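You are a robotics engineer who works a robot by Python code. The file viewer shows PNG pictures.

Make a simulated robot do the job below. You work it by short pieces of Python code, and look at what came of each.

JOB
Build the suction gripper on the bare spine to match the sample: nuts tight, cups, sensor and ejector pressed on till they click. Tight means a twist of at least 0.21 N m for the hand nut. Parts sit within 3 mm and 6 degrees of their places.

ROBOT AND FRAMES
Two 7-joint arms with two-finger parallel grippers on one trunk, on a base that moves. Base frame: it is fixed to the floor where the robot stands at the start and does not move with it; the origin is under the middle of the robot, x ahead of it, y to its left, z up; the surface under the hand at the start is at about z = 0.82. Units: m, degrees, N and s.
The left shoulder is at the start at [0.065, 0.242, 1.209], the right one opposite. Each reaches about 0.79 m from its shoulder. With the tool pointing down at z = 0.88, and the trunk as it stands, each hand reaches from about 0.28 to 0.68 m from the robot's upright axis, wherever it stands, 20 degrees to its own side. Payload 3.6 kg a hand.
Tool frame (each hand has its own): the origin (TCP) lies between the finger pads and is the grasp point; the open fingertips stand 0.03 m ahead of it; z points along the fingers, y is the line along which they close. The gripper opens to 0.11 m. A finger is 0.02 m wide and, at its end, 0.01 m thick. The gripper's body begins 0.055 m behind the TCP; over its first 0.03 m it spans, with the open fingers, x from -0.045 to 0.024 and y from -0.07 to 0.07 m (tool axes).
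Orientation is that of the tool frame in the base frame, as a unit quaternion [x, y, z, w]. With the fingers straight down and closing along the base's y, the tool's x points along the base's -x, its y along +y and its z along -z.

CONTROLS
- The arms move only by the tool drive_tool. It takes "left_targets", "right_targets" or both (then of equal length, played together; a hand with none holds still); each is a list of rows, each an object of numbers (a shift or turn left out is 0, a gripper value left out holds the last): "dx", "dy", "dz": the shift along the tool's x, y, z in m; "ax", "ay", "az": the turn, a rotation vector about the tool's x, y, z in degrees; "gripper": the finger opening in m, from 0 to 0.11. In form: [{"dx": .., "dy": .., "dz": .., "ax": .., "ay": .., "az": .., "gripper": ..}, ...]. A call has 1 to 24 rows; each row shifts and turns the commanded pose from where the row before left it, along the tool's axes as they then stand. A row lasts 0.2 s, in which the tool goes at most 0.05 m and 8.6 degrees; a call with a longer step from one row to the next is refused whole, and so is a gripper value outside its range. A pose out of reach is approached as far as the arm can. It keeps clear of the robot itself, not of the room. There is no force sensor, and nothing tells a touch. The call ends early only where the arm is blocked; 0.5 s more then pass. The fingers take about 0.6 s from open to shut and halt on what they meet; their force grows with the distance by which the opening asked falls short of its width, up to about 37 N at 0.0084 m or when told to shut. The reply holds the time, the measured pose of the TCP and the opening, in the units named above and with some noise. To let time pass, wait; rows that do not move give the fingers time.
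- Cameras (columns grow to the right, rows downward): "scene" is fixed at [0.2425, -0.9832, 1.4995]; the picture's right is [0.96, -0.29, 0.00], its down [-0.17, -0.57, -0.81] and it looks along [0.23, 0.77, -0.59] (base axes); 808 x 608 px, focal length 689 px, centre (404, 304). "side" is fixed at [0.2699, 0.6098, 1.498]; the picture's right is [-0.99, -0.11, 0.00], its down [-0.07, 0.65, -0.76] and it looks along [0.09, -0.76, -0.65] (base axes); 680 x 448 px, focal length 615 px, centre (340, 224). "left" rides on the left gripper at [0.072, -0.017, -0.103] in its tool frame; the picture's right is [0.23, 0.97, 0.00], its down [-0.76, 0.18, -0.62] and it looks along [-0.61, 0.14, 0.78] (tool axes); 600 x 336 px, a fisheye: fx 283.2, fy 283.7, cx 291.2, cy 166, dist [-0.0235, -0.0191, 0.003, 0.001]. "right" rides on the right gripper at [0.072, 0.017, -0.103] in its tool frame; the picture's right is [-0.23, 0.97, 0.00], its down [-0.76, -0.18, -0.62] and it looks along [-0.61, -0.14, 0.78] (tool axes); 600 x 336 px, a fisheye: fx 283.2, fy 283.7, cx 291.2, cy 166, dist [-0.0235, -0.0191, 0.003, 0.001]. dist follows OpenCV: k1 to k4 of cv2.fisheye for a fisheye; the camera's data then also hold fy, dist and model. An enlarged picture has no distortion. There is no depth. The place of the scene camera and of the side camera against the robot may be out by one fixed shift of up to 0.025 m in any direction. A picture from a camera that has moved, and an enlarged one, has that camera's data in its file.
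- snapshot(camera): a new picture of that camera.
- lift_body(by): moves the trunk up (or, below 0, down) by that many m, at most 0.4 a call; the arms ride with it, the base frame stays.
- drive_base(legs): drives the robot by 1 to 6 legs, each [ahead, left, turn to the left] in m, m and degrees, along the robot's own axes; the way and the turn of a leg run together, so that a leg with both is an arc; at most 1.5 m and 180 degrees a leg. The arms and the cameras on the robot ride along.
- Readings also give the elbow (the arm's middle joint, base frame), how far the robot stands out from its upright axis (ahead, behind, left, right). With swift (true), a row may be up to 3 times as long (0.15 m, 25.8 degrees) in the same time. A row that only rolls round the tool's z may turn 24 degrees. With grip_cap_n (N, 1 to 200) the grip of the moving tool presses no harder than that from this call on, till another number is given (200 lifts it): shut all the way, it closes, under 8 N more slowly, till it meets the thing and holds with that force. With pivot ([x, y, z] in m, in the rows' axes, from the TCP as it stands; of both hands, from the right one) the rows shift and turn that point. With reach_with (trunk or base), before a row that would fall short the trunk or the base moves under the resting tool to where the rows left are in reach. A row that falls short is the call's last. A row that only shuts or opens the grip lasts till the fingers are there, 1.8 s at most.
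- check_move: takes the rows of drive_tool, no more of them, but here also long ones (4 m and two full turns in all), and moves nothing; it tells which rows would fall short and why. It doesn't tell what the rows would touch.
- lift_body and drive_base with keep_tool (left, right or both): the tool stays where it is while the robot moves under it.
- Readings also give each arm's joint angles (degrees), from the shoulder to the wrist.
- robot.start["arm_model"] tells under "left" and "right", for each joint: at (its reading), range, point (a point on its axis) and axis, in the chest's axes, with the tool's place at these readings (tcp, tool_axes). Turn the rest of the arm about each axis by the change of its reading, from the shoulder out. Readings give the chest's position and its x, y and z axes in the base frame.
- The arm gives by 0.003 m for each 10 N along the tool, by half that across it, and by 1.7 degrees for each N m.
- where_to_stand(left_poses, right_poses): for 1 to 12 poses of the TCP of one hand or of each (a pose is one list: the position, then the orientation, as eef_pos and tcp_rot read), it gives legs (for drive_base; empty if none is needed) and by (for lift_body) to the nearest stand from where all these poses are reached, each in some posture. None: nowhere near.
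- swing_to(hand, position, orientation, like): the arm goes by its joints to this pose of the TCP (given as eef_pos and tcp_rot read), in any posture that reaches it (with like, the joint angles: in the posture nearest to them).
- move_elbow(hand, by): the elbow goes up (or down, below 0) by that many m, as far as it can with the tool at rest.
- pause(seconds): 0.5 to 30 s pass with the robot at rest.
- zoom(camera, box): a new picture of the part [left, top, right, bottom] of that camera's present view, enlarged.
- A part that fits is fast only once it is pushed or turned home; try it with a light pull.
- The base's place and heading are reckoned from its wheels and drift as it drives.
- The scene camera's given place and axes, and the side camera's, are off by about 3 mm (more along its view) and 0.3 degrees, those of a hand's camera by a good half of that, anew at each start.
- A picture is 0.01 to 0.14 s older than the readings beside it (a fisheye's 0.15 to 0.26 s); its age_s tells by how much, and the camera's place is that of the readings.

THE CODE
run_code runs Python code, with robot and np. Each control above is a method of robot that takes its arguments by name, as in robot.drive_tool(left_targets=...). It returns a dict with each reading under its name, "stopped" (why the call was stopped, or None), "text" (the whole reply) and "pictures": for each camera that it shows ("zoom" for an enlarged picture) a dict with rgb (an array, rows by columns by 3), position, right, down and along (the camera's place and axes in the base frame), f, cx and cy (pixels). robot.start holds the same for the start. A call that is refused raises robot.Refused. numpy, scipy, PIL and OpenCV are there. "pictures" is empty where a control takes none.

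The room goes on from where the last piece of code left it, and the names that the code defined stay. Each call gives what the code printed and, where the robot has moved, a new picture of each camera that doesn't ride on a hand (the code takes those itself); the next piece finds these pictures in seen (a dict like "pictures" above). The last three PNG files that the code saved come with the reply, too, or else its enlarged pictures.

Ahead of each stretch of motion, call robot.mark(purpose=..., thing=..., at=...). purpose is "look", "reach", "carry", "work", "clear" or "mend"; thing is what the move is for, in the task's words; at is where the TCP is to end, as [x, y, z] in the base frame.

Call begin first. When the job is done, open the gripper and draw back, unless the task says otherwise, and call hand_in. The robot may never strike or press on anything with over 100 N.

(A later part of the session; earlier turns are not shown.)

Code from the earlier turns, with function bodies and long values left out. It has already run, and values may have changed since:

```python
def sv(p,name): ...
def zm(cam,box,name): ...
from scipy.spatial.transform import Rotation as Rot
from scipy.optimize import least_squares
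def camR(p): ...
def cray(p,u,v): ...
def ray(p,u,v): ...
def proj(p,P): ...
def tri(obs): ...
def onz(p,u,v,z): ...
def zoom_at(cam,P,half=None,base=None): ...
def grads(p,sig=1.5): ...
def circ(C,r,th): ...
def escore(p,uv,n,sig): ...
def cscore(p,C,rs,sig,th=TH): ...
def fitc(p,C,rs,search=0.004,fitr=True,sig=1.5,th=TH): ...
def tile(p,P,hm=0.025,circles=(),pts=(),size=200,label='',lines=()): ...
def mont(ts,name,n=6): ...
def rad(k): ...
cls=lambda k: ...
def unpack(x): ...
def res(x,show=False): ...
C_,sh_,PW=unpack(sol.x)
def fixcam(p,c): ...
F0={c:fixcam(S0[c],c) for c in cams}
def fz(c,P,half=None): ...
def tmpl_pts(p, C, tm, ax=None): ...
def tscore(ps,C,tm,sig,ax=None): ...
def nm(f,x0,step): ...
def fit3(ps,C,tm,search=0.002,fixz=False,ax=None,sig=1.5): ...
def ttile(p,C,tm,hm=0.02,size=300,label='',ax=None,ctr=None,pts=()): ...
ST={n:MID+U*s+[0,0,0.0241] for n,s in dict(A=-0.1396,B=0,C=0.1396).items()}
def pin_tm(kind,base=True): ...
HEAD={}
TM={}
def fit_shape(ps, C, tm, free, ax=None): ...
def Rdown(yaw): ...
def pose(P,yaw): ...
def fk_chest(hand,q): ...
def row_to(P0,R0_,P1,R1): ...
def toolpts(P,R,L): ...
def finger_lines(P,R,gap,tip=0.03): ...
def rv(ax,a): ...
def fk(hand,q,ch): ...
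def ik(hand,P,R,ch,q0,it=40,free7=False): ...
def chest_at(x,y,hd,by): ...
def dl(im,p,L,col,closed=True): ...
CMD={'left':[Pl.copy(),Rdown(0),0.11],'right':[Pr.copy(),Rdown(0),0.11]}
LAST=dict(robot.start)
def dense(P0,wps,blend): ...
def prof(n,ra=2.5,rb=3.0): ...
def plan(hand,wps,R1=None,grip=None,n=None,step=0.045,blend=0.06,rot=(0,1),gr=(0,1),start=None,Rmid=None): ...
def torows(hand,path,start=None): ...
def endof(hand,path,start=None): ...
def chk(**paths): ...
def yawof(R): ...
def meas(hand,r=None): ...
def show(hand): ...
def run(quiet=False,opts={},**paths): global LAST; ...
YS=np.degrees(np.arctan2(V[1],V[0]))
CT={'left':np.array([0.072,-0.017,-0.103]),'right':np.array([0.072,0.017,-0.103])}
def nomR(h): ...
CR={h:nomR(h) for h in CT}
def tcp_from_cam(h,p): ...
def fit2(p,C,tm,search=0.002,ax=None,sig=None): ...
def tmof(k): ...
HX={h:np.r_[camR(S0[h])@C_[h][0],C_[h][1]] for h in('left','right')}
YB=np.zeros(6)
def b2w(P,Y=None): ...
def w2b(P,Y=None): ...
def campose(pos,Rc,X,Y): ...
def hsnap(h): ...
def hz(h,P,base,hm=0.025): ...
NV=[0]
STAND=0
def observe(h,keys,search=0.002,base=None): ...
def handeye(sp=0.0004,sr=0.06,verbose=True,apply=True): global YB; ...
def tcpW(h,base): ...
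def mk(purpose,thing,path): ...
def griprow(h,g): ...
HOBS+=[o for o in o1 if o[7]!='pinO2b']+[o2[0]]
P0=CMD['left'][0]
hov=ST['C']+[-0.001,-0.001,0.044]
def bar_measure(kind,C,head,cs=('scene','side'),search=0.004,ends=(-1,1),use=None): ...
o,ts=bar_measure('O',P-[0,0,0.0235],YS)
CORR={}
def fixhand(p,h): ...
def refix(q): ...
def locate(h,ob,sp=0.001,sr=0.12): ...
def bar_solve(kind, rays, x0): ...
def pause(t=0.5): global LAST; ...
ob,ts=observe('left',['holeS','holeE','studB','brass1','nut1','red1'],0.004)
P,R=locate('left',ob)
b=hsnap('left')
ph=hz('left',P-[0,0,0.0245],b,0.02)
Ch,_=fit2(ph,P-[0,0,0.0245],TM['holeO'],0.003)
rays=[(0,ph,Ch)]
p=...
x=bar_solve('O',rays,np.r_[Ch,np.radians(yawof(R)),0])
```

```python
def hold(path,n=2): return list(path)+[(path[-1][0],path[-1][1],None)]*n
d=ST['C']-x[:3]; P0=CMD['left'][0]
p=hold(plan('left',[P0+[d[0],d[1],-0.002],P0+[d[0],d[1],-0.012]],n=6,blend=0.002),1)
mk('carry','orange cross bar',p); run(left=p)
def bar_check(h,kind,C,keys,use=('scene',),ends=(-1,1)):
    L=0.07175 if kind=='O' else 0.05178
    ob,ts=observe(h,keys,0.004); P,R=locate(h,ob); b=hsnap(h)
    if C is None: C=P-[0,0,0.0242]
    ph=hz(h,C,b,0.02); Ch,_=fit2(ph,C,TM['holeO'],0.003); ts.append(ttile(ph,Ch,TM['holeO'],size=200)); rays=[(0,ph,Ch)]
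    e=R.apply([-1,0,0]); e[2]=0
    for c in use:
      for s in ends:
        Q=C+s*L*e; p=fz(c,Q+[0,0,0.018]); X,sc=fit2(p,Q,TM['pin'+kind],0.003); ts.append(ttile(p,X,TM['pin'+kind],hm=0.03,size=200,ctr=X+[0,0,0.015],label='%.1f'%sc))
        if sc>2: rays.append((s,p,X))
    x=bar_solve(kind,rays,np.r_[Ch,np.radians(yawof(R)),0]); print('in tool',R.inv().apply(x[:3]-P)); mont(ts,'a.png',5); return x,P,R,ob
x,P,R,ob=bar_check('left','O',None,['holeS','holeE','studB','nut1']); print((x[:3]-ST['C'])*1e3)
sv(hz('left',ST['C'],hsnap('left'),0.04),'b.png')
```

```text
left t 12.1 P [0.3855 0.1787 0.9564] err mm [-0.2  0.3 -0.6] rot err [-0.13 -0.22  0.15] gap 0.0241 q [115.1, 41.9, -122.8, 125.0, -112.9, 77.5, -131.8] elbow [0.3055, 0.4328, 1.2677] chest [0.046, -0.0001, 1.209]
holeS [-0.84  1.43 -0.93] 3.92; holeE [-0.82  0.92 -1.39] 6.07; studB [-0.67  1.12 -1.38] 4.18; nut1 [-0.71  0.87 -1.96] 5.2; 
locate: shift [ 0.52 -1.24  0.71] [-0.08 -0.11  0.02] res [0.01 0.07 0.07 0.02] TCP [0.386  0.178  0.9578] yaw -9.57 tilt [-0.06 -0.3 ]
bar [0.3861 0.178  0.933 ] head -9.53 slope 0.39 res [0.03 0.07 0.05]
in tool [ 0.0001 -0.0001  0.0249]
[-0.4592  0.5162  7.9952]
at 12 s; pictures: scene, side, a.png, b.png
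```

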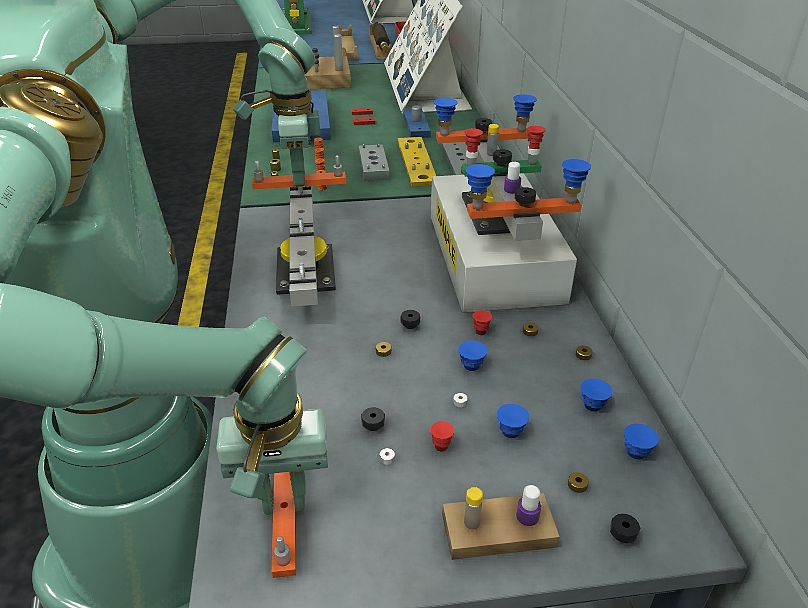

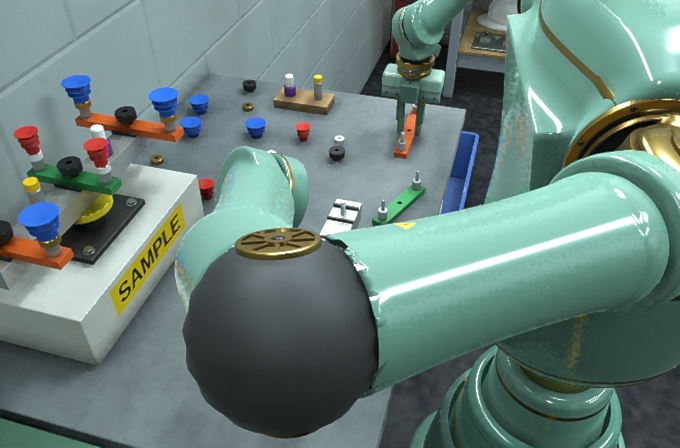

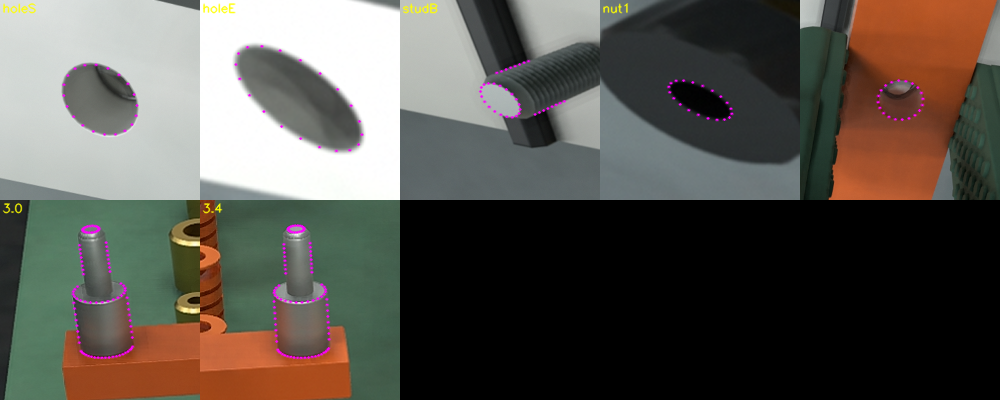

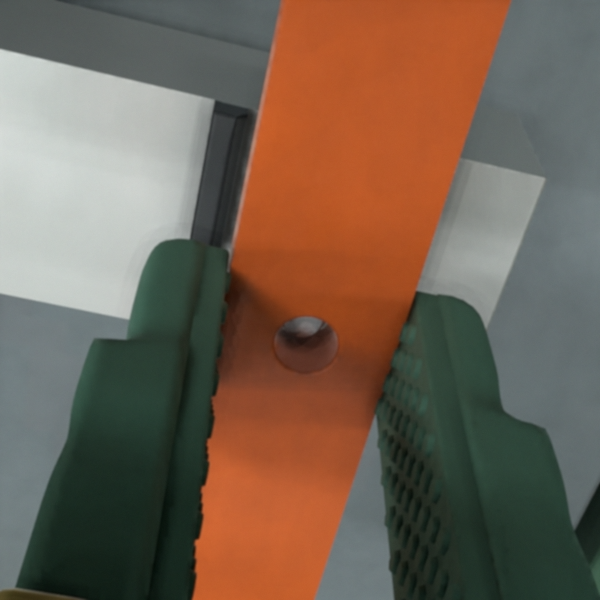

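```python
HOBS+=ob
P0=CMD['left'][0]
p=hold(plan('left',[P0+[0.0003,-0.0004,-0.004],P0+[0.0003,-0.0004,-0.0202]],n=6,blend=0.002),1)
mk('carry','orange cross bar',p); run(left=p)
x,P,R,ob=bar_check('left','O',None,['holeS','holeE','studB']); print((x[:3]-ST['C'])*1e3)
sv(hz('left',ST['C'],hsnap('left'),0.04),'b.png')
```

```text
left t 13.6 P [0.3869 0.1799 0.9374] err mm [0.9 1.9 0.6] rot err [-0.25 -0.21 -0.31] gap 0.0241 q [112.3, 41.4, -123.7, 123.9, -115.2, 75.4, -130.5] elbow [0.3137, 0.4288, 1.2529] chest [0.046, -0.0004, 1.2091]
holeS [ 0.58  1.78 -0.58] 3.67; holeE [ 0.27  0.35 -0.43] 5.93; studB [ 0.64  0.89 -0.75] 3.6; 
locate: shift [-0.12 -2.58 -0.46] [ 0.1  -0.02  0.04] res [0.02 0.12 0.13] TCP [0.3869 0.1775 0.9378] yaw -9.67 tilt [-0.14 -0.34]
bar [0.3868 0.1774 0.9134] head -9.58 slope 0.48 res [0.08 0.03 0.05]
in tool [ 0.0003 -0.0001  0.0244]
[  0.2759  -0.0035 -11.5667]
at 14 s; pictures: scene, side, a.png, b.png
```

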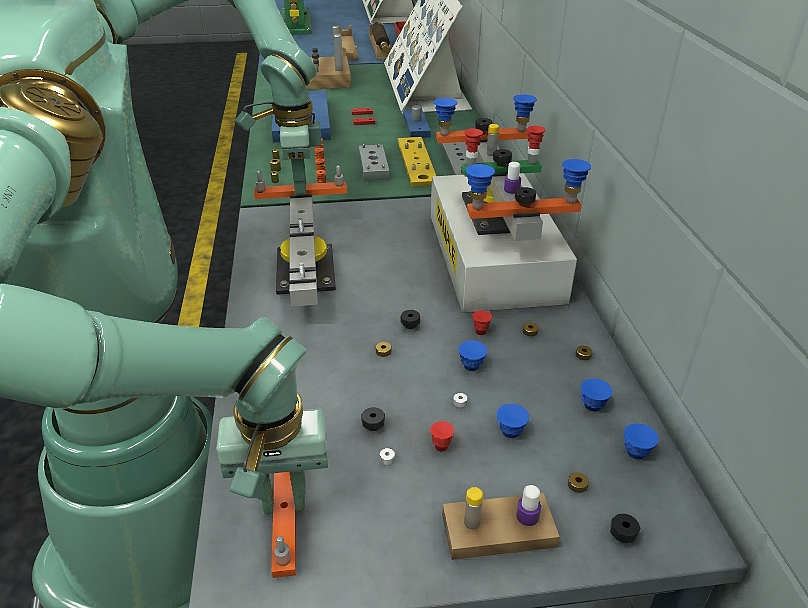

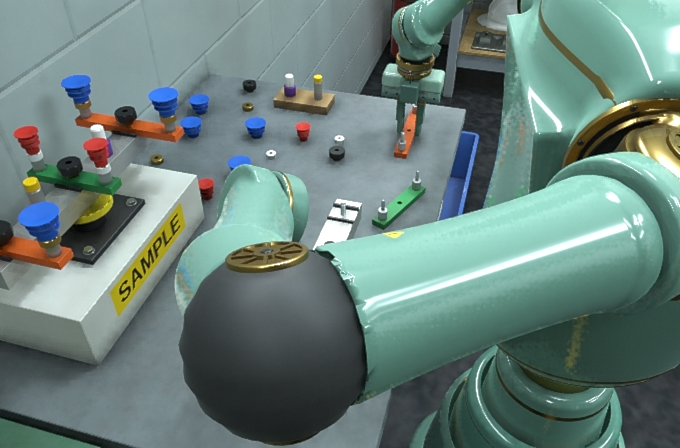

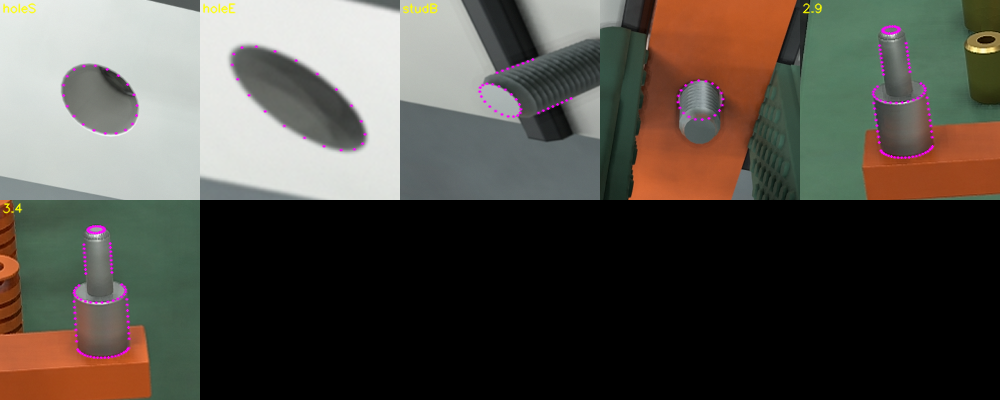

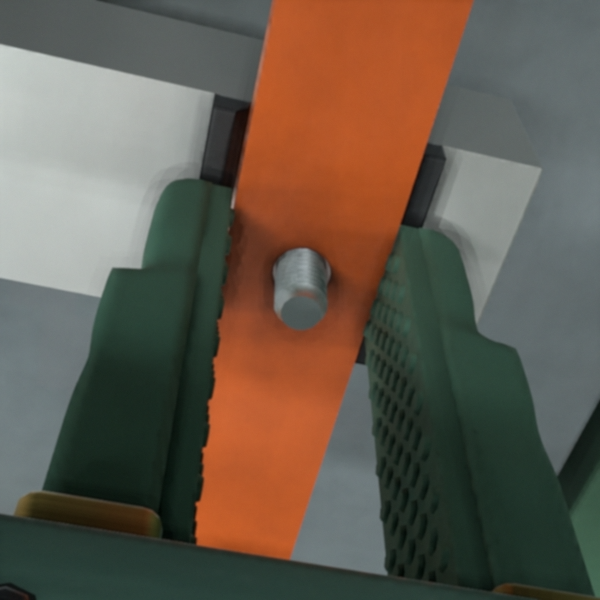

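```python
P0=CMD['left'][0]
p=griprow('left',0.045)+plan('left',[P0+[0,0,0.09],[0.36,0.40,1.04],[0.13,0.53,0.98]],Rdown(45),rot=(0.2,1),blend=0.12)
chk(left=p); mk('clear','orange cross bar',p); run(left=p)
sv(hsnap('left'),'b.png')
o,ts=bar_measure('O',ST['C']-[0,0,0.012],YS,search=0.002); mont(ts,'a.png',4)
PW['pinOCn'],PW['pinOCf']=o
```

```text
left 16 rows: every row is in reach
left t 17.5 P [0.1285 0.5298 0.9795] err mm [-1.5 -0.2 -0.5] rot err [-0.3   0.12 -0.08] gap 0.0456 q [87.9, 138.5, -95.6, 131.9, -119.6, 91.3, -168.8] elbow [-0.1499, 0.4686, 1.238] chest [0.0455, -0.0, 1.209]
pins [array([0.3162, 0.1897, 0.9129]), array([0.4576, 0.1659, 0.9129])] mid [0.3869 0.1778 0.9129] len 0.1434 head -9.54 slope -0.01
at 18 s; pictures: scene, side, b.png, a.png
```

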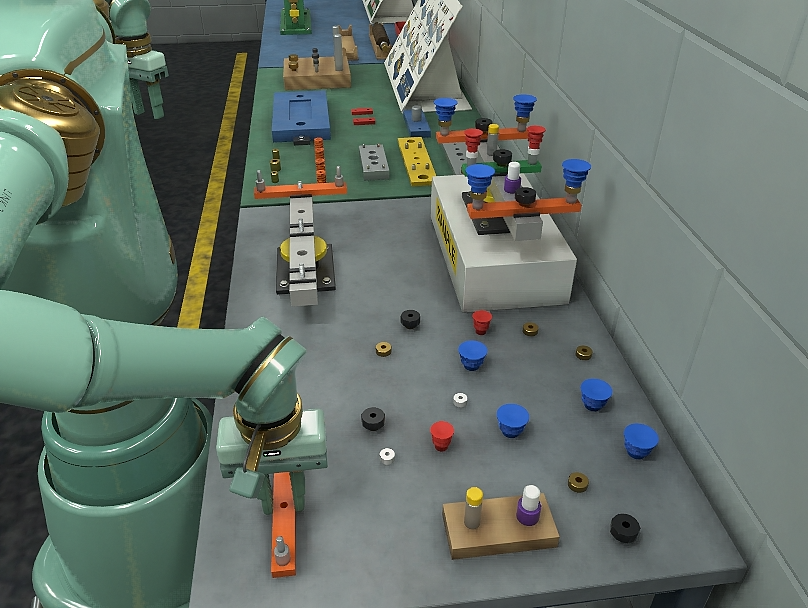

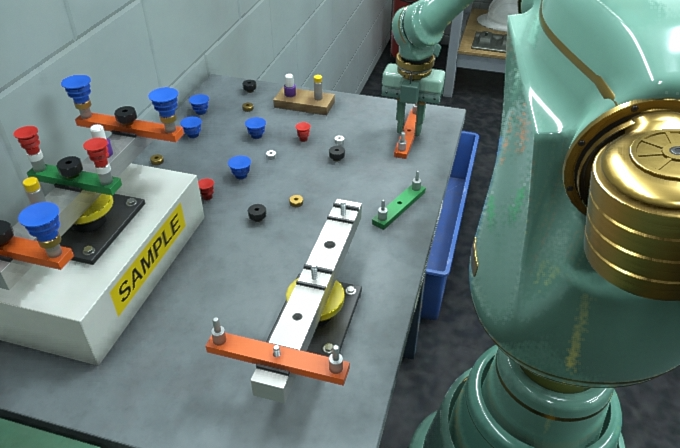

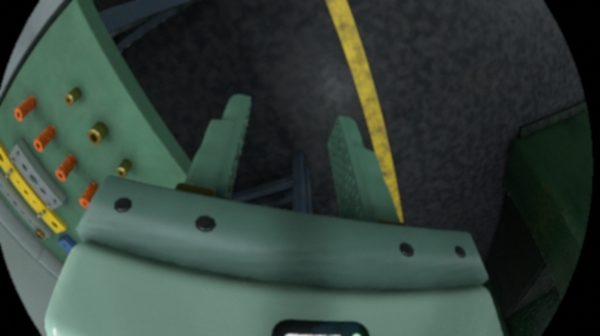

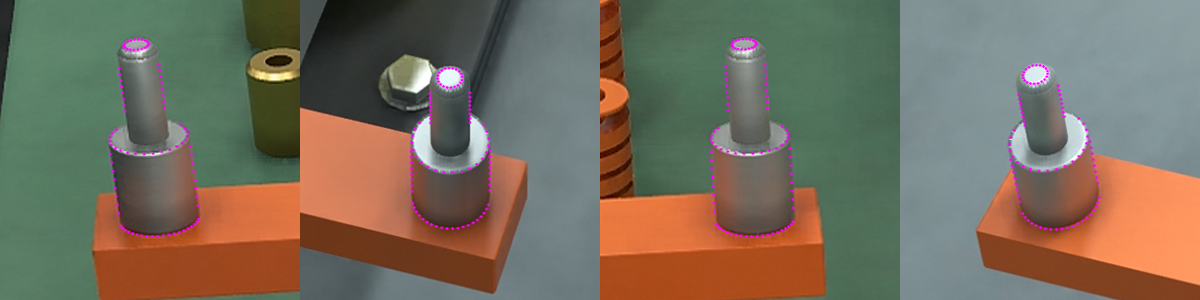

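```python
b=hsnap('left'); print('cabinet foot',onz(b,510,140,0),onz(b,580,100,0),onz(b,505,180,0))
for k in list(PW):
    if k in('holeO1','pinO1a','pinO1b','holeO2','pinO2a','pinO2b'): PW.pop(k)
P0=CMD['right'][0]; hov=ST['A']+[0,0,0.044]
p=hold(plan('right',[np.r_[P0[:2]+[0.005,0],0.93],[0.36,-0.30,0.975],hov+[0,-0.01,0.035],hov],Rdown(YS),rot=(0.12,0.85),blend=0.08),2)
chk(right=p); mk('carry','orange cross bar',p); run(right=p)
sv(hsnap('right'),'b.png')
x,P,R,ob=bar_check('right','O',None if False else None,['holeE','holeS','brass1','nut2','studB'],use=('scene','side')); print((x[:3]-ST['A'])*1e3)
```

```text
cabinet foot [-0.6506  1.7083  0.    ] [-1.4373  1.7488  0.    ] [-0.6027  2.0453  0.    ]
right 20 rows: every row is in reach
right t 21.6 P [ 0.3388 -0.0952  0.9695] err mm [-1.4  2.7  0.5] rot err [-0.24 -0.1  -0.09] gap 0.0244 q [90.1, 32.2, -93.2, 128.4, 115.0, -107.4, 140.3] elbow [0.3426, -0.3834, 1.1774] chest [0.0452, -0.0007, 1.2122]
holeE [0.32 0.37 0.23] 3.56; holeS [-0.08  0.06  0.01] 5.38; brass1 [-4.41 -1.78 -1.89] 0.97; nut2 [1.01 0.06 0.4 ] 6.38; studB [0.24 0.24 0.32] 3.9; 
locate: shift [-1.31 -0.41 -0.65] [ 0.09 -0.31 -0.11] res [0.08 0.06 5.51 0.28 0.12] TCP [ 0.3385 -0.0945  0.9698] yaw -9.87 tilt [-0.23 -0.53]
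bar [ 0.3388 -0.095   0.9446] head -9.75 slope -0.05 res [0.08 0.04 0.03 0.03]
in tool [-0.0002 -0.0004  0.0251]
[-1.3703  2.8696 19.6799]
at 22 s; pictures: scene, side, b.png, a.png
```

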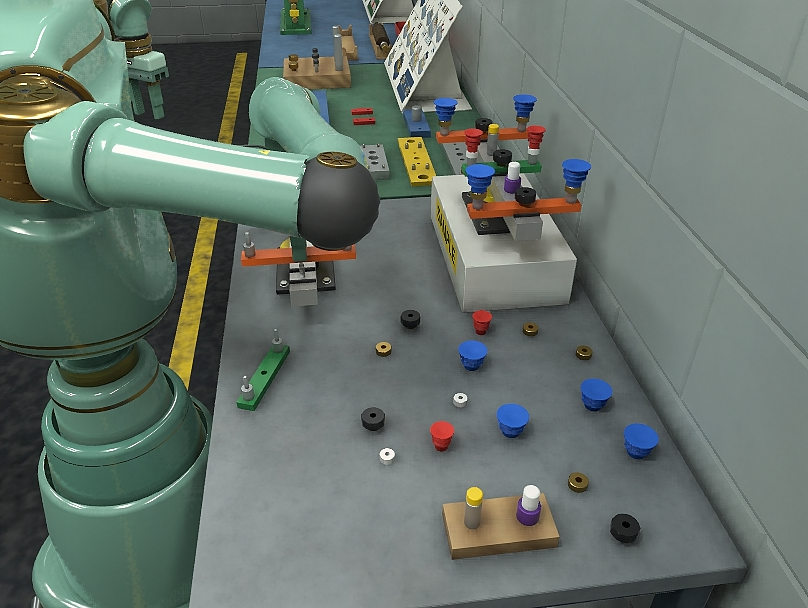

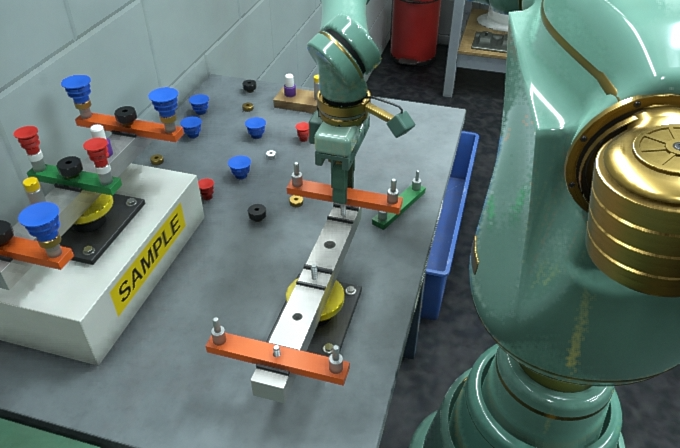

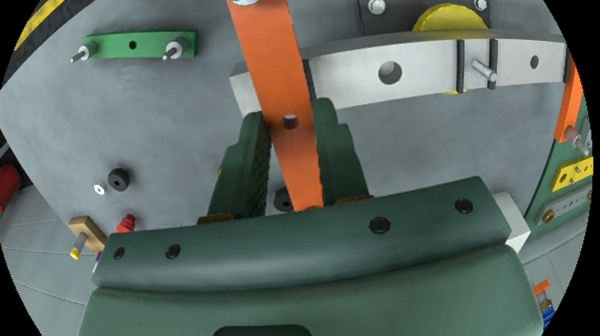

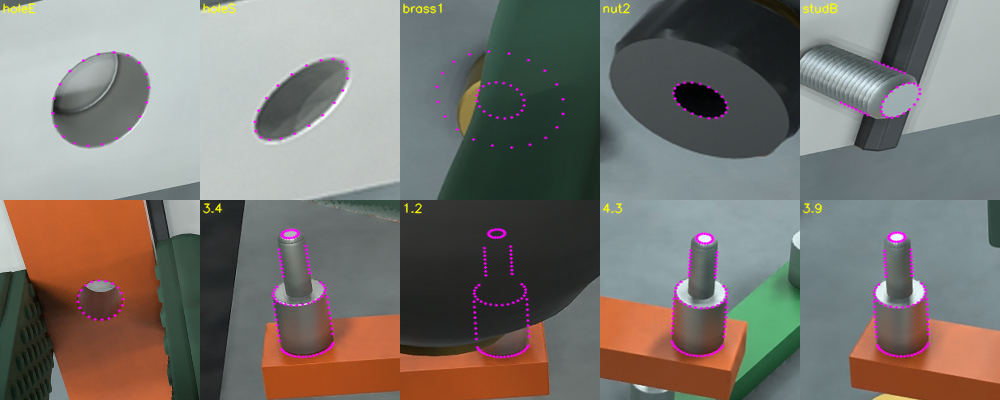

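```python
HOBS+=[o for o in ob if o[7]!='brass1']
_observe=observe
def observe(h,keys,search=0.003,base=None,minsc=2.2):
    base=base or hsnap(h); ts=[];ob=[]; NV[0]+=1
    for k in keys:
        tm=tmof(k); ctr=PW[k]+([0,0,0.018] if k.startswith('pin') else 0)
        hm=0.026 if k.startswith(('pin','blue','sensor','ejector')) else 0.018
        p=hz(h,ctr,base,hm); C,s=fit2(p,PW[k],tm,search)
        if s>minsc: ob.append((h,STAND,NV[0],*p['raw'],PW[k].copy(),cray(p,*proj(p,C)),k))
        ts.append(ttile(p,C,tm,hm=hm,size=200,label=k+' %.1f'%s,ctr=ctr+C-PW[k]))
    return ob,ts
d=ST['A']-x[:3]; P0=CMD['right'][0]; R1=Rot.from_euler('z',0.2,degrees=True)*CMD['right'][1]
p=hold(plan('right',[P0+[d[0],d[1],-0.003],P0+[d[0],d[1],-0.012]],R1,n=6,blend=0.002),1)
mk('carry','orange cross bar',p); run(right=p)
x,P,R,ob=bar_check('right','O',None,['holeE','holeS','holeG','nut2','studB'],use=('scene','side')); print((x[:3]-ST['A'])*1e3)
```

```text
right t 23.1 P [ 0.342  -0.0995  0.963 ] err mm [0.5 1.3 6. ] rot err [-0.02 -0.23 -0.16] gap 0.0244 q [88.6, 33.4, -93.4, 128.1, 113.1, -106.8, 138.6] elbow [0.3378, -0.3889, 1.1684] chest [0.0447, 0.0002, 1.2125]
locate: shift [-0.6   0.29 -0.1 ] [-0.02  0.01  0.02] res [0.05 0.08 0.03 0.02 0.15] TCP [ 0.3408 -0.0999  0.9615] yaw -9.73 tilt [-0.04 -0.31]
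bar [ 0.3409 -0.1003  0.9366] head -9.61 slope 0.03 res [0.08 0.03 0.02 0.03]
in tool [-0.     -0.0003  0.0249]
[ 0.7726 -2.4013 11.6237]
at 23 s; pictures: scene, side, a.png
```

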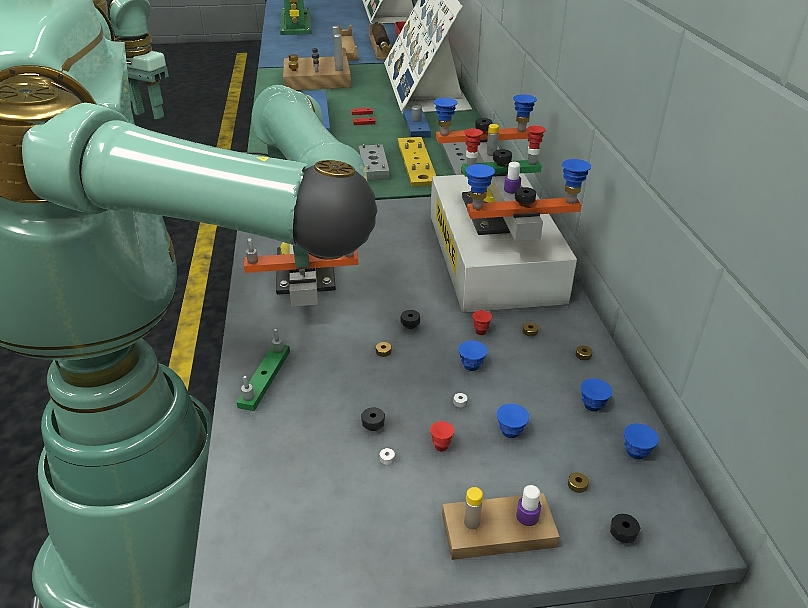

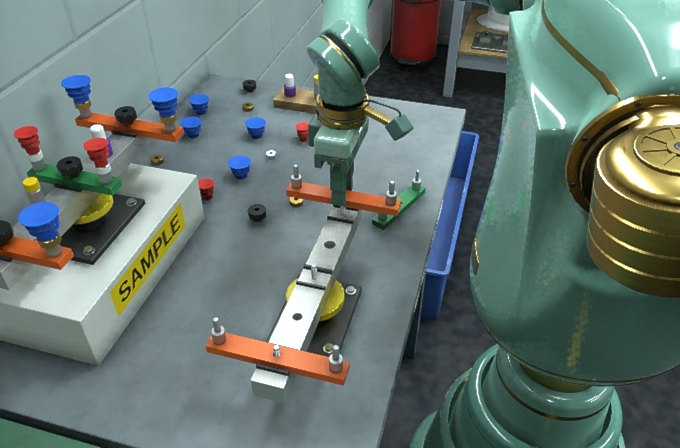

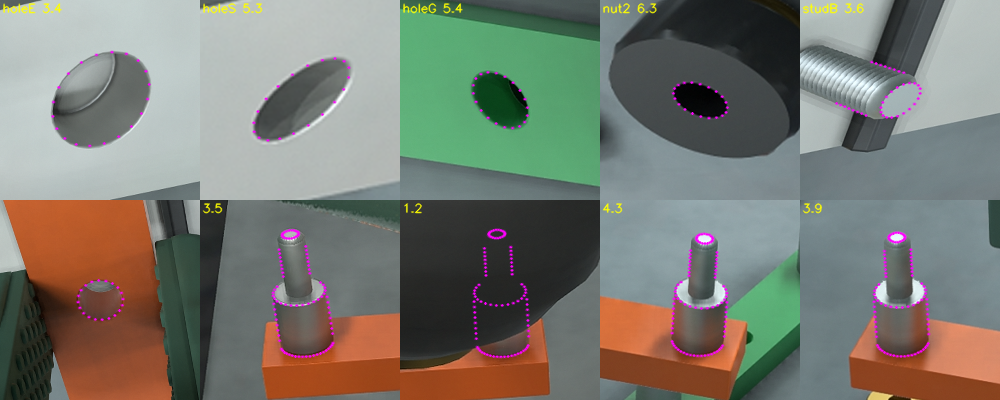

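```python
HOBS+=ob
d=ST['A']-x[:3]; P0=CMD['right'][0]; R1=CMD['right'][1]
p=[(P0+[0,0,0.0032],R1,None),(P0+[d[0]*0.5,d[1]*0.5,0.0035],R1,None),(P0+[d[0],d[1],0.0035],R1,None),(P0+[d[0],d[1],0.003],R1,None),(P0+[d[0],d[1],0.0015],R1,None)]
p=hold(p,1); mk('mend','orange cross bar',p); run(right=p)
x,P,R,ob=bar_check('right','O',None,['holeE','holeS','holeG','nut2','studB'],use=('scene','side')); print((x[:3]-ST['A'])*1e3,(P-CMD['right'][0])*1e3)
```

```text
right t 24.6 P [ 0.3409 -0.0973  0.9586] err mm [0.1 1.1 0.1] rot err [-0.24 -0.1  -0.29] gap 0.0244 q [88.5, 32.8, -93.9, 128.0, 112.7, -106.7, 139.2] elbow [0.3387, -0.3899, 1.1663] chest [0.0459, 0.0009, 1.2121]
locate: shift [-1.55 -0.92  0.34] [ 0.11 -0.04 -0.02] res [0.05 0.15 0.01 0.02 0.13] TCP [ 0.3397 -0.0979  0.9582] yaw -9.77 tilt [-0.2  -0.25]
bar [ 0.3397 -0.0983  0.9334] head -9.66 slope 0.0 res [0.09 0.03 0.01 0.05]
in tool [ 0.     -0.0003  0.0248]
[-0.4454 -0.3879  8.4009] [-1.0902  0.493  -0.2515]
at 25 s; pictures: scene, side, a.png
```

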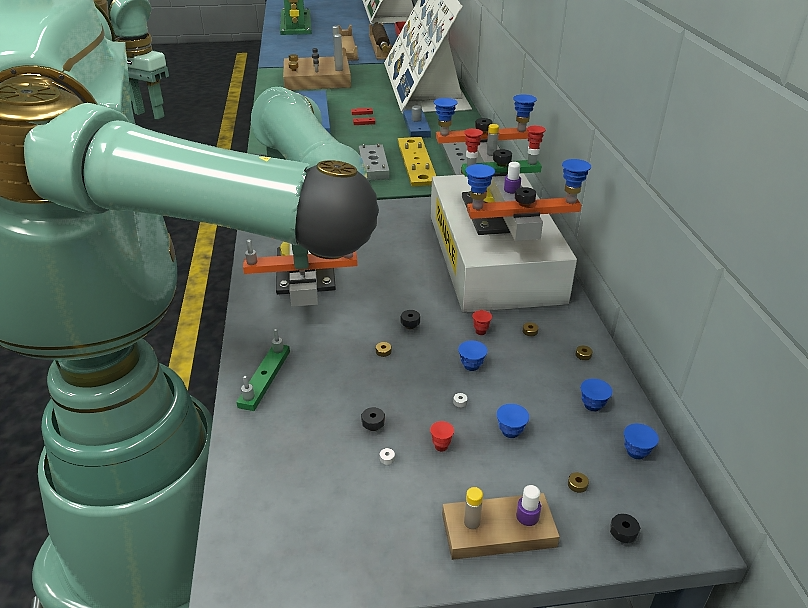

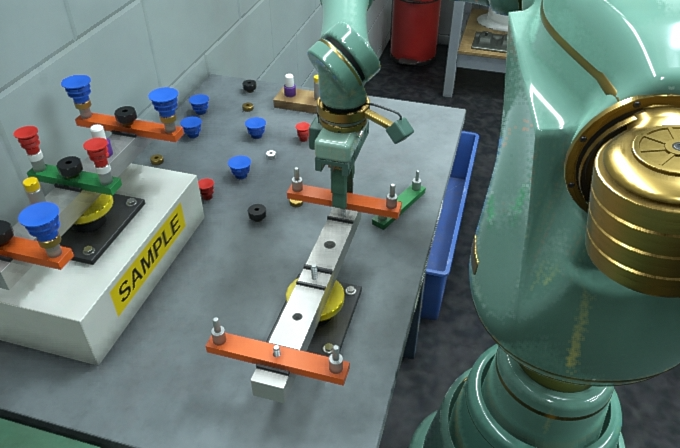

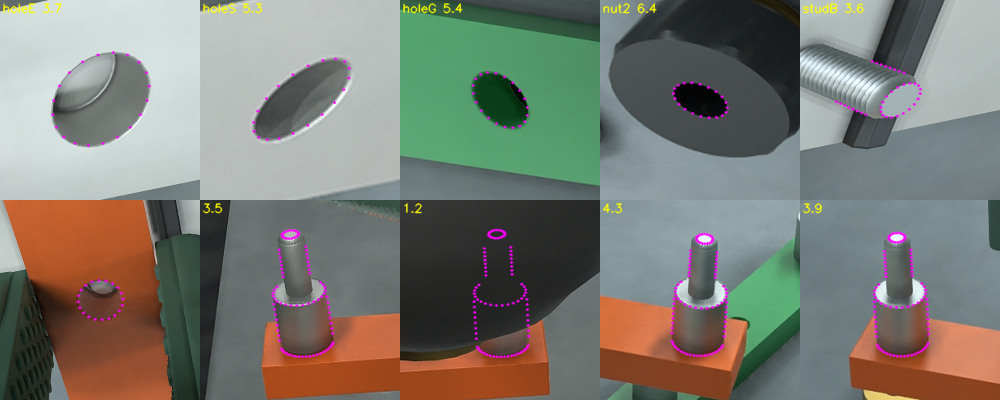

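```python
HOBS+=ob
P0=CMD['right'][0]; R1=Rot.from_euler('z',0.1,degrees=True)*CMD['right'][1]
p=hold(plan('right',[P0+[0.0004,0.0004,-0.004],P0+[0.0004,0.0004,-0.0205]],R1,n=6,blend=0.002),1)
mk('carry','orange cross bar',p); run(right=p)
x,P,R,ob=bar_check('right','O',None,['holeE','holeS','holeG','studB'],use=('scene','side')); print((x[:3]-ST['A'])*1e3,(P-CMD['right'][0])*1e3)
OFF=np.array([0.001,0,0.0])
P0=CMD['right'][0]; G=np.r_[PW['holeG'][:2],0.8332+0.0238]+OFF
p3=griprow('right',0.044)+plan('right',[P0+[0,0,0.062],[0.325,-0.2,0.975],G+[0.012,0,0.05],G],Rdown(HEAD['G']),rot=(0.25,0.8),blend=0.04)
chk(right=p3)
e=endof('right',p3); p4=plan('right',[G+[0.004,0,0.02],[0.32,-0.21,0.94],[0.345,-0.15,1.02],ST['B']+[0,0,0.095],ST['B']+[0,0,0.044]],Rdown(YS),start=e,rot=(0.1,0.8)); 
chk(right=p3+p4)
```

```text
right t 26.1 P [ 0.3399 -0.0966  0.9379] err mm [-1.3  1.4 -0.1] rot err [-0.24 -0.1  -0.39] gap 0.0244 q [85.5, 32.5, -95.1, 126.8, 108.6, -105.6, 138.1] elbow [0.3379, -0.3867, 1.1509] chest [0.0458, 0.0008, 1.2121]
locate: shift [-1.28  0.33  1.55] [ 0.01  0.03 -0.11] res [0.28 0.16 0.02 4.89] TCP [ 0.3399 -0.0969  0.9386] yaw -9.74 tilt [-0.27 -0.14]
bar [ 0.34   -0.0975  0.913 ] head -9.61 slope -0.07 res [0.43 0.13 0.14 0.18]
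in tool [-0.0001 -0.0004  0.0256]
[ -0.1855   0.399  -11.9737] [-1.2194  1.0323  0.6508]
right 19 rows: right hand would fall short: row 14 (row 14: joint 4 at its end (1 is at the shoulder); short by 0.012 m and 5.0 degrees; another posture of the arm reaches the last pose; with reach_with the robot looks for a place from which the rows are in reach)
right 34 rows: right hand would fall short: row 7 (row 7: joint 4 at its end (1 is at the shoulder); short by 0.013 m and 5.0 degrees; another posture of the arm reaches the last pose; with reach_with the robot looks for a place from which the rows are in reach)
at 26 s; pictures: scene, side, a.png
```

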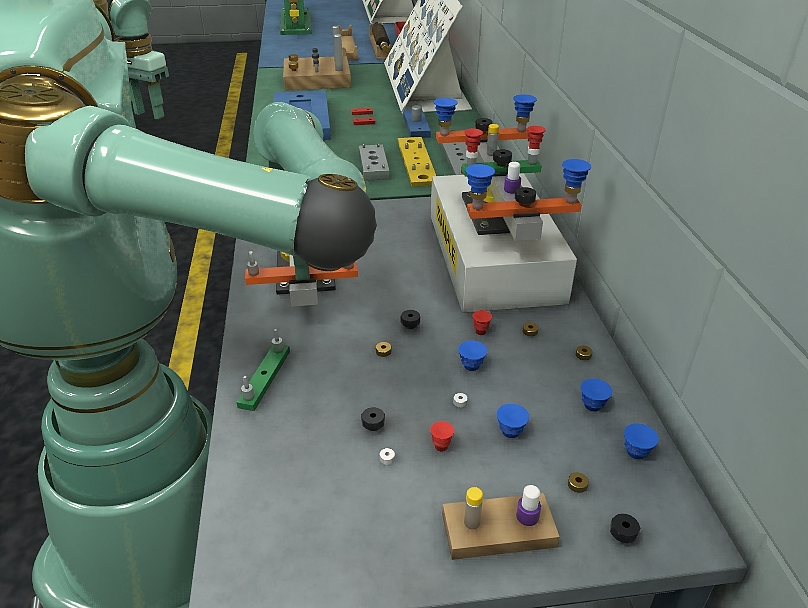

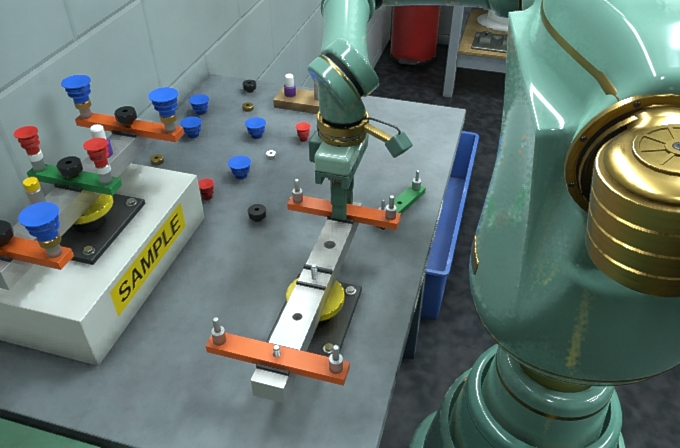

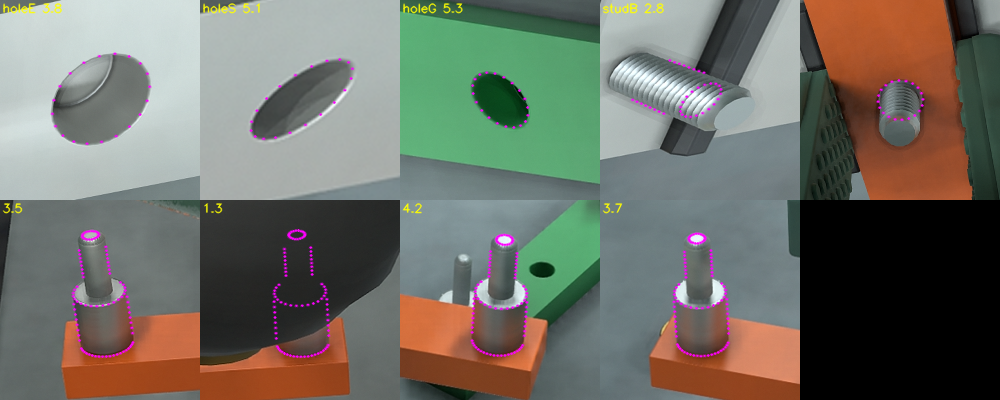

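```python
robot.mark(purpose='clear',thing='orange cross bar',at=[float(v) for v in CMD['right'][0]+[0,0,0.05]])
run(right=griprow('right',0.044))
c0=np.array(LAST['chest position']); LAST=robot.lift_body(by=0.05); print(LAST['text']); dc=np.array(LAST['chest position'])-c0; print(dc)
for h in CMD: CMD[h][0]=CMD[h][0]+[0,0,0.05]
show('right')
P0=CMD['right'][0]; Gh=G+[0,0,0.012]
p3=hold(plan('right',[P0+[0,-0.01,0.012],[0.31,-0.2,0.975],G+[0.002,0,0.055],Gh],Rdown(HEAD['G']),rot=(0.2,0.8),blend=0.04),1)
chk(right=p3)
e=endof('right',p3); p4=plan('right',[G+[0.002,0,0.035],[0.32,-0.21,0.96],[0.345,-0.16,1.015],ST['B']+[0,0,0.095],ST['B']+[0,0,0.044]],Rdown(YS),start=e,rot=(0.1,0.8)); 
chk(right=p3+p4)
o,ts=bar_measure('O',ST['A']-[0,0,0.012],YS,search=0.002); mont(ts,'a.png',4)
```

```text
right t 26.7 P [ 0.3413 -0.0982  0.9378] err mm [ 0.1 -0.2 -0.2] rot err [-0.23  0.02  0.19] gap 0.0442 q [85.4, 32.7, -95.0, 126.9, 108.5, -105.6, 137.5] elbow [0.3401, -0.3862, 1.153] chest [0.0457, 0.0009, 1.2121]
time: 27.9
left_eef_pos: [0.1287, 0.5297, 1.0302]
left_tcp_rot: [-0.382, 0.924, 0.0, 0.002]
left_finger_gap: 0.0456
left_joint angles: [39.2, 136.4, -81.1, 131.3, -90.8, 47.5, -154.4]
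left_elbow: [-0.0583, 0.4762, 1.4321]
right_eef_pos: [0.341, -0.0975, 0.9879]
right_tcp_rot: [0.079, 0.997, -0.002, 0.0]
right_finger_gap: 0.0442
right_joint angles: [100.3, 29.0, -112.3, 124.2, 107.0, -84.8, 129.1]
right_elbow: [0.3394, -0.369, 1.2738]
trunk travel left (down, up): [-0.375, 0.389]
robot x, y, heading: [-0.0007, 0.0028, 0.2]
stands out: [0.409, 0.281, 0.587, 0.438]
chest position: [0.0327, 0.0004, 1.2625]
chest axes: [[0.996, -0.0001, -0.0893], [0.0001, 1.0, -0.0002], [0.0893, 0.0002, 0.996]]
[-0.013  -0.0005  0.0504]
right t 27.9 P [ 0.341  -0.0975  0.9879] err mm [-0.2  0.5 -0.1] rot err [-0.23  0.02  0.19] gap 0.0442 q [100.3, 29.0, -112.3, 124.2, 107.0, -84.8, 129.1] elbow [0.3394, -0.369, 1.2738] chest [0.0327, 0.0004, 1.2625]
right 18 rows: every row is in reach
right 33 rows: every row is in reach
pins [array([ 0.2692, -0.0859,  0.9127]), array([ 0.4107, -0.1092,  0.9127])] mid [ 0.3399 -0.0975  0.9127] len 0.1435 head -9.35 slope 0.02
at 28 s; pictures: scene, side, a.png
```

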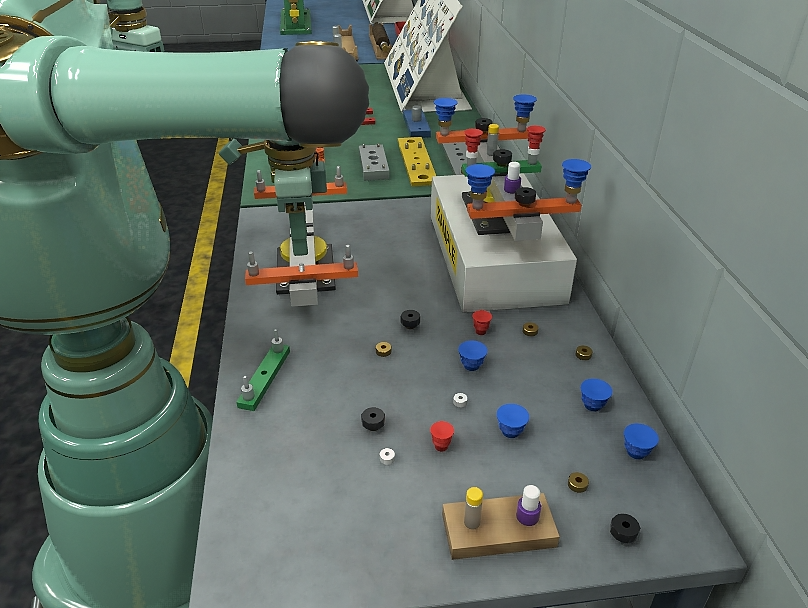

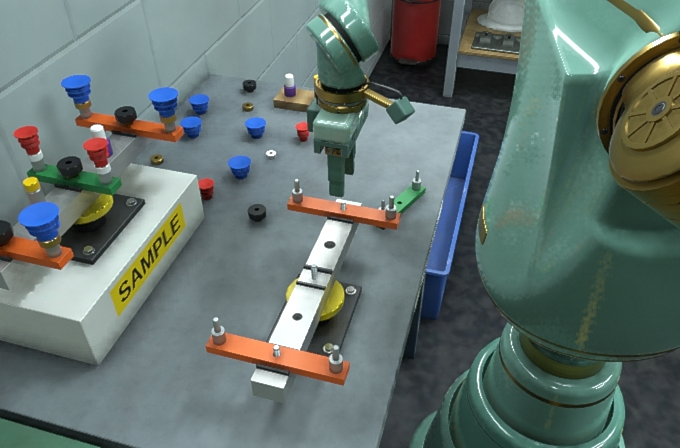

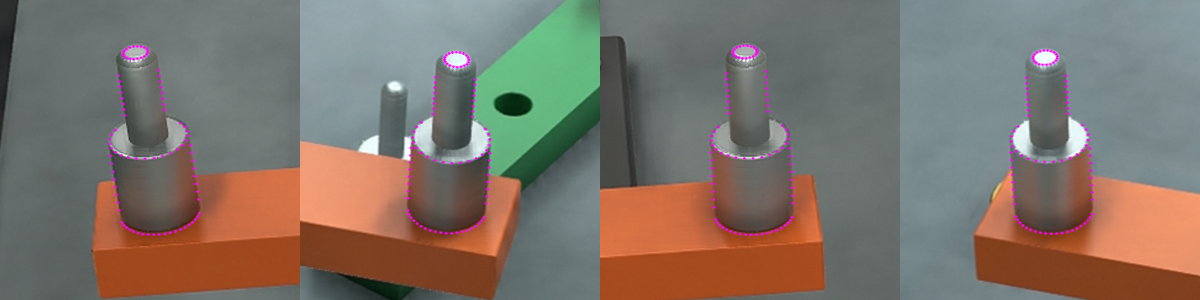

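```python
PW['pinOAn'],PW['pinOAf']=o
def prof(n,ra=2.5,rb=3.0):
    t=np.arange(n)+0.5; v=np.minimum(1,np.minimum(t/ra,(n-t)/rb)); return np.cumsum(v)/v.sum()
def tail(path,steps,axis=(0,0,-1.)):
    P,R,_=path[-1]; out=list(path)
    for s in steps: P=P+np.array(axis)*s; out.append((P,R,None))
    return out
def glide(hand,wps,R1=None,grip=None,tl=(0.006,0.004,0.002),axis=(0,0,-1.),**k):
    wps=[np.array(w,float) for w in wps]; wps[-1]=wps[-1]-np.array(axis)*sum(tl)
    return tail(plan(hand,wps,R1,grip,**k),tl,axis)
P0=CMD['right'][0]
p=glide('right',[P0+[0,-0.01,0.012],[0.31,-0.2,0.975],G+[0.002,0,0.06],G],Rdown(HEAD['G']+0.2),rot=(0.2,0.8),blend=0.04)
mk('reach','green cross bar',p); run(right=hold(p,1))
ob,ts=observe('right',['holeG','brass1','nut1','nut2','white1']); mont(ts,'a.png'); P,R=locate('right',ob); print((P-CMD['right'][0])*1e3, R.inv().apply(PW['holeG']-P)); sv(hsnap('right'),'b.png')
```

```text
right t 32.3 P [ 0.2561 -0.2205  0.8567] err mm [-1.4  1.6 -0.3] rot err [-0.04 -0.16 -0.  ] gap 0.0442 q [76.7, 53.5, -121.9, 132.6, 69.3, -78.5, 55.3] elbow [0.2411, -0.4766, 1.1783] chest [0.0322, 0.0003, 1.2627]
locate: shift [-1.16 -0.69  0.65] [-0.11  0.03  0.02] res [0.05 0.09 0.05] TCP [ 0.2558 -0.2219  0.8583] yaw 58.61 tilt [-0.02 -0.13]
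[-1.7381  0.1604  1.2525] [-0.0002 -0.0007  0.0251]
at 32 s; pictures: scene, side, a.png, b.png
```

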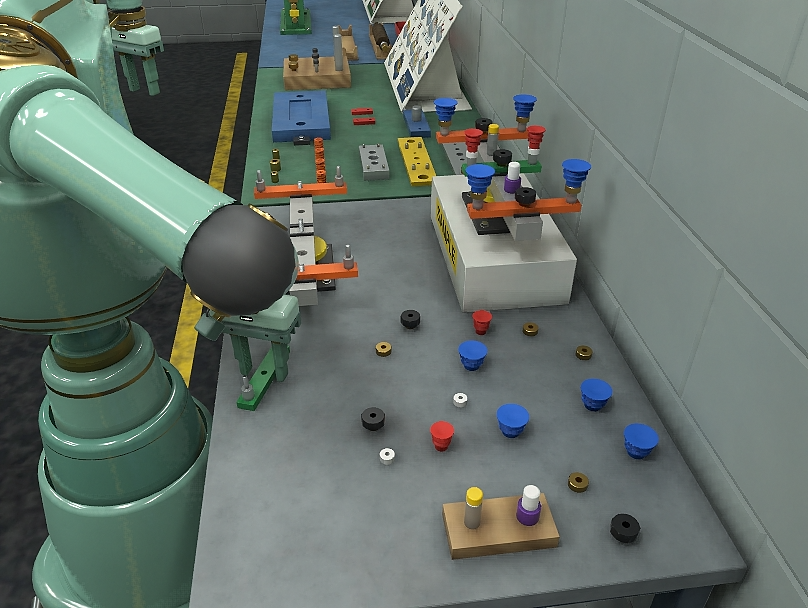

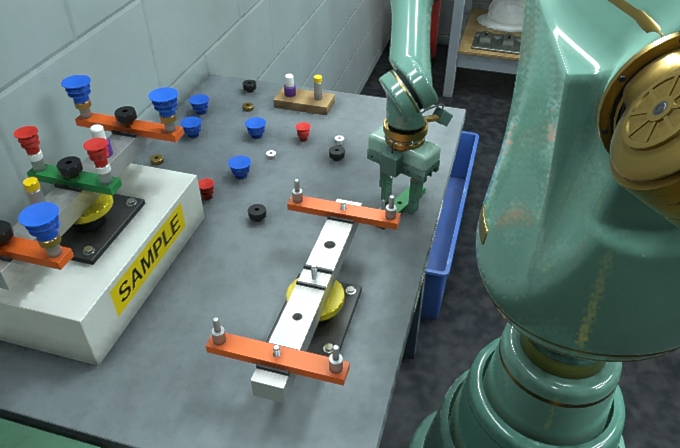

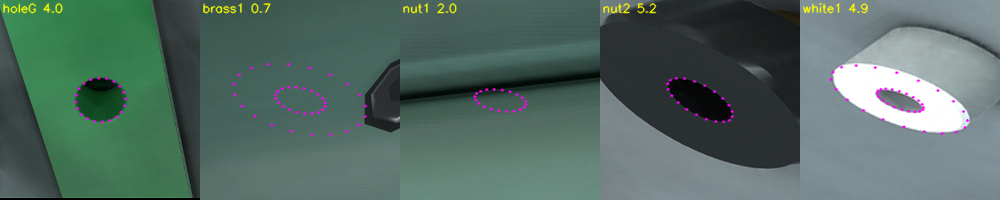

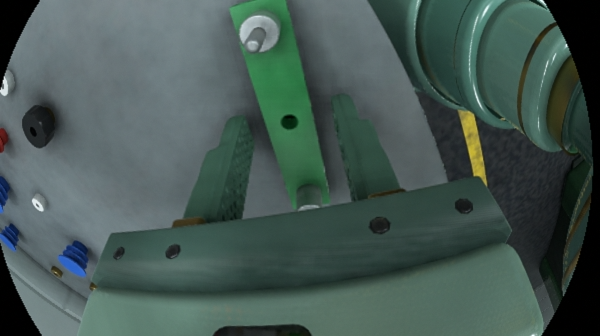

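```python
HOBS+=ob
P0=CMD['right'][0]+[0.0004,-0.0002,-0.0012]; R0_=CMD['right'][1]
p=[(P0,R0_,0.034),(P0,R0_,0.0)]; mk('reach','green cross bar',p); run(right=p)
for k in('holeG','pinGa','pinGb'): PW.pop(k)
hov=ST['B']+[0.001,-0.0007,0.0405]
p=glide('right',[P0+[0.002,0,0.05],[0.31,-0.215,0.985],[0.34,-0.15,1.018],ST['B']+[0,0,0.095],hov],Rdown(YS+0.2),rot=(0.1,0.75),blend=0.05,tl=(0.006,0.005,0.003,0.002))
p=hold(p,1); chk(right=p); mk('carry','green cross bar',p); run(right=p); sv(hsnap('right'),'b.png')
x,P,R,ob=bar_check('right','G',None,['holeE','holeS','pinOCf','pinOAf','brass1','nut2'],use=('scene','side')); print((x[:3]-ST['B'])*1e3,(P-CMD['right'][0])*1e3)
```

```text
right t 33.0 P [ 0.2565 -0.2217  0.858 ] err mm [-1.4  0.6  2.2] rot err [-0.04 -0.16 -0.  ] gap 0.0242 q [76.7, 53.6, -121.9, 132.6, 69.3, -78.4, 55.1] elbow [0.2411, -0.4766, 1.1783] chest [0.0319, -0.0004, 1.2614]
right 21 rows: every row is in reach
right t 37.3 P [0.3638 0.0395 0.9658] err mm [-0.5  0.4  0.3] rot err [-0.23  0.02  0.07] gap 0.0242 q [99.4, 2.1, -113.1, 99.6, 113.0, -79.0, 128.2] elbow [0.3657, -0.2279, 1.2726] chest [0.0327, -0.0001, 1.2604]
locate: shift [-0.3  -0.64  0.92] [-0.01  0.   -0.03] res [0.07 0.16 0.09 0.04 0.03] TCP [0.3637 0.0391 0.9671] yaw -9.48 tilt [-0.21  0.05]
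bar [0.3633 0.0387 0.9425] head -9.49 slope -0.26 res [0.51 0.14 0.01 0.2  0.2 ]
in tool [ 0.0003 -0.0003  0.0247]
[-0.0155 -1.0351 17.4882] [-0.6877  0.0159  1.6432]
at 37 s; pictures: scene, side, b.png, a.png
```

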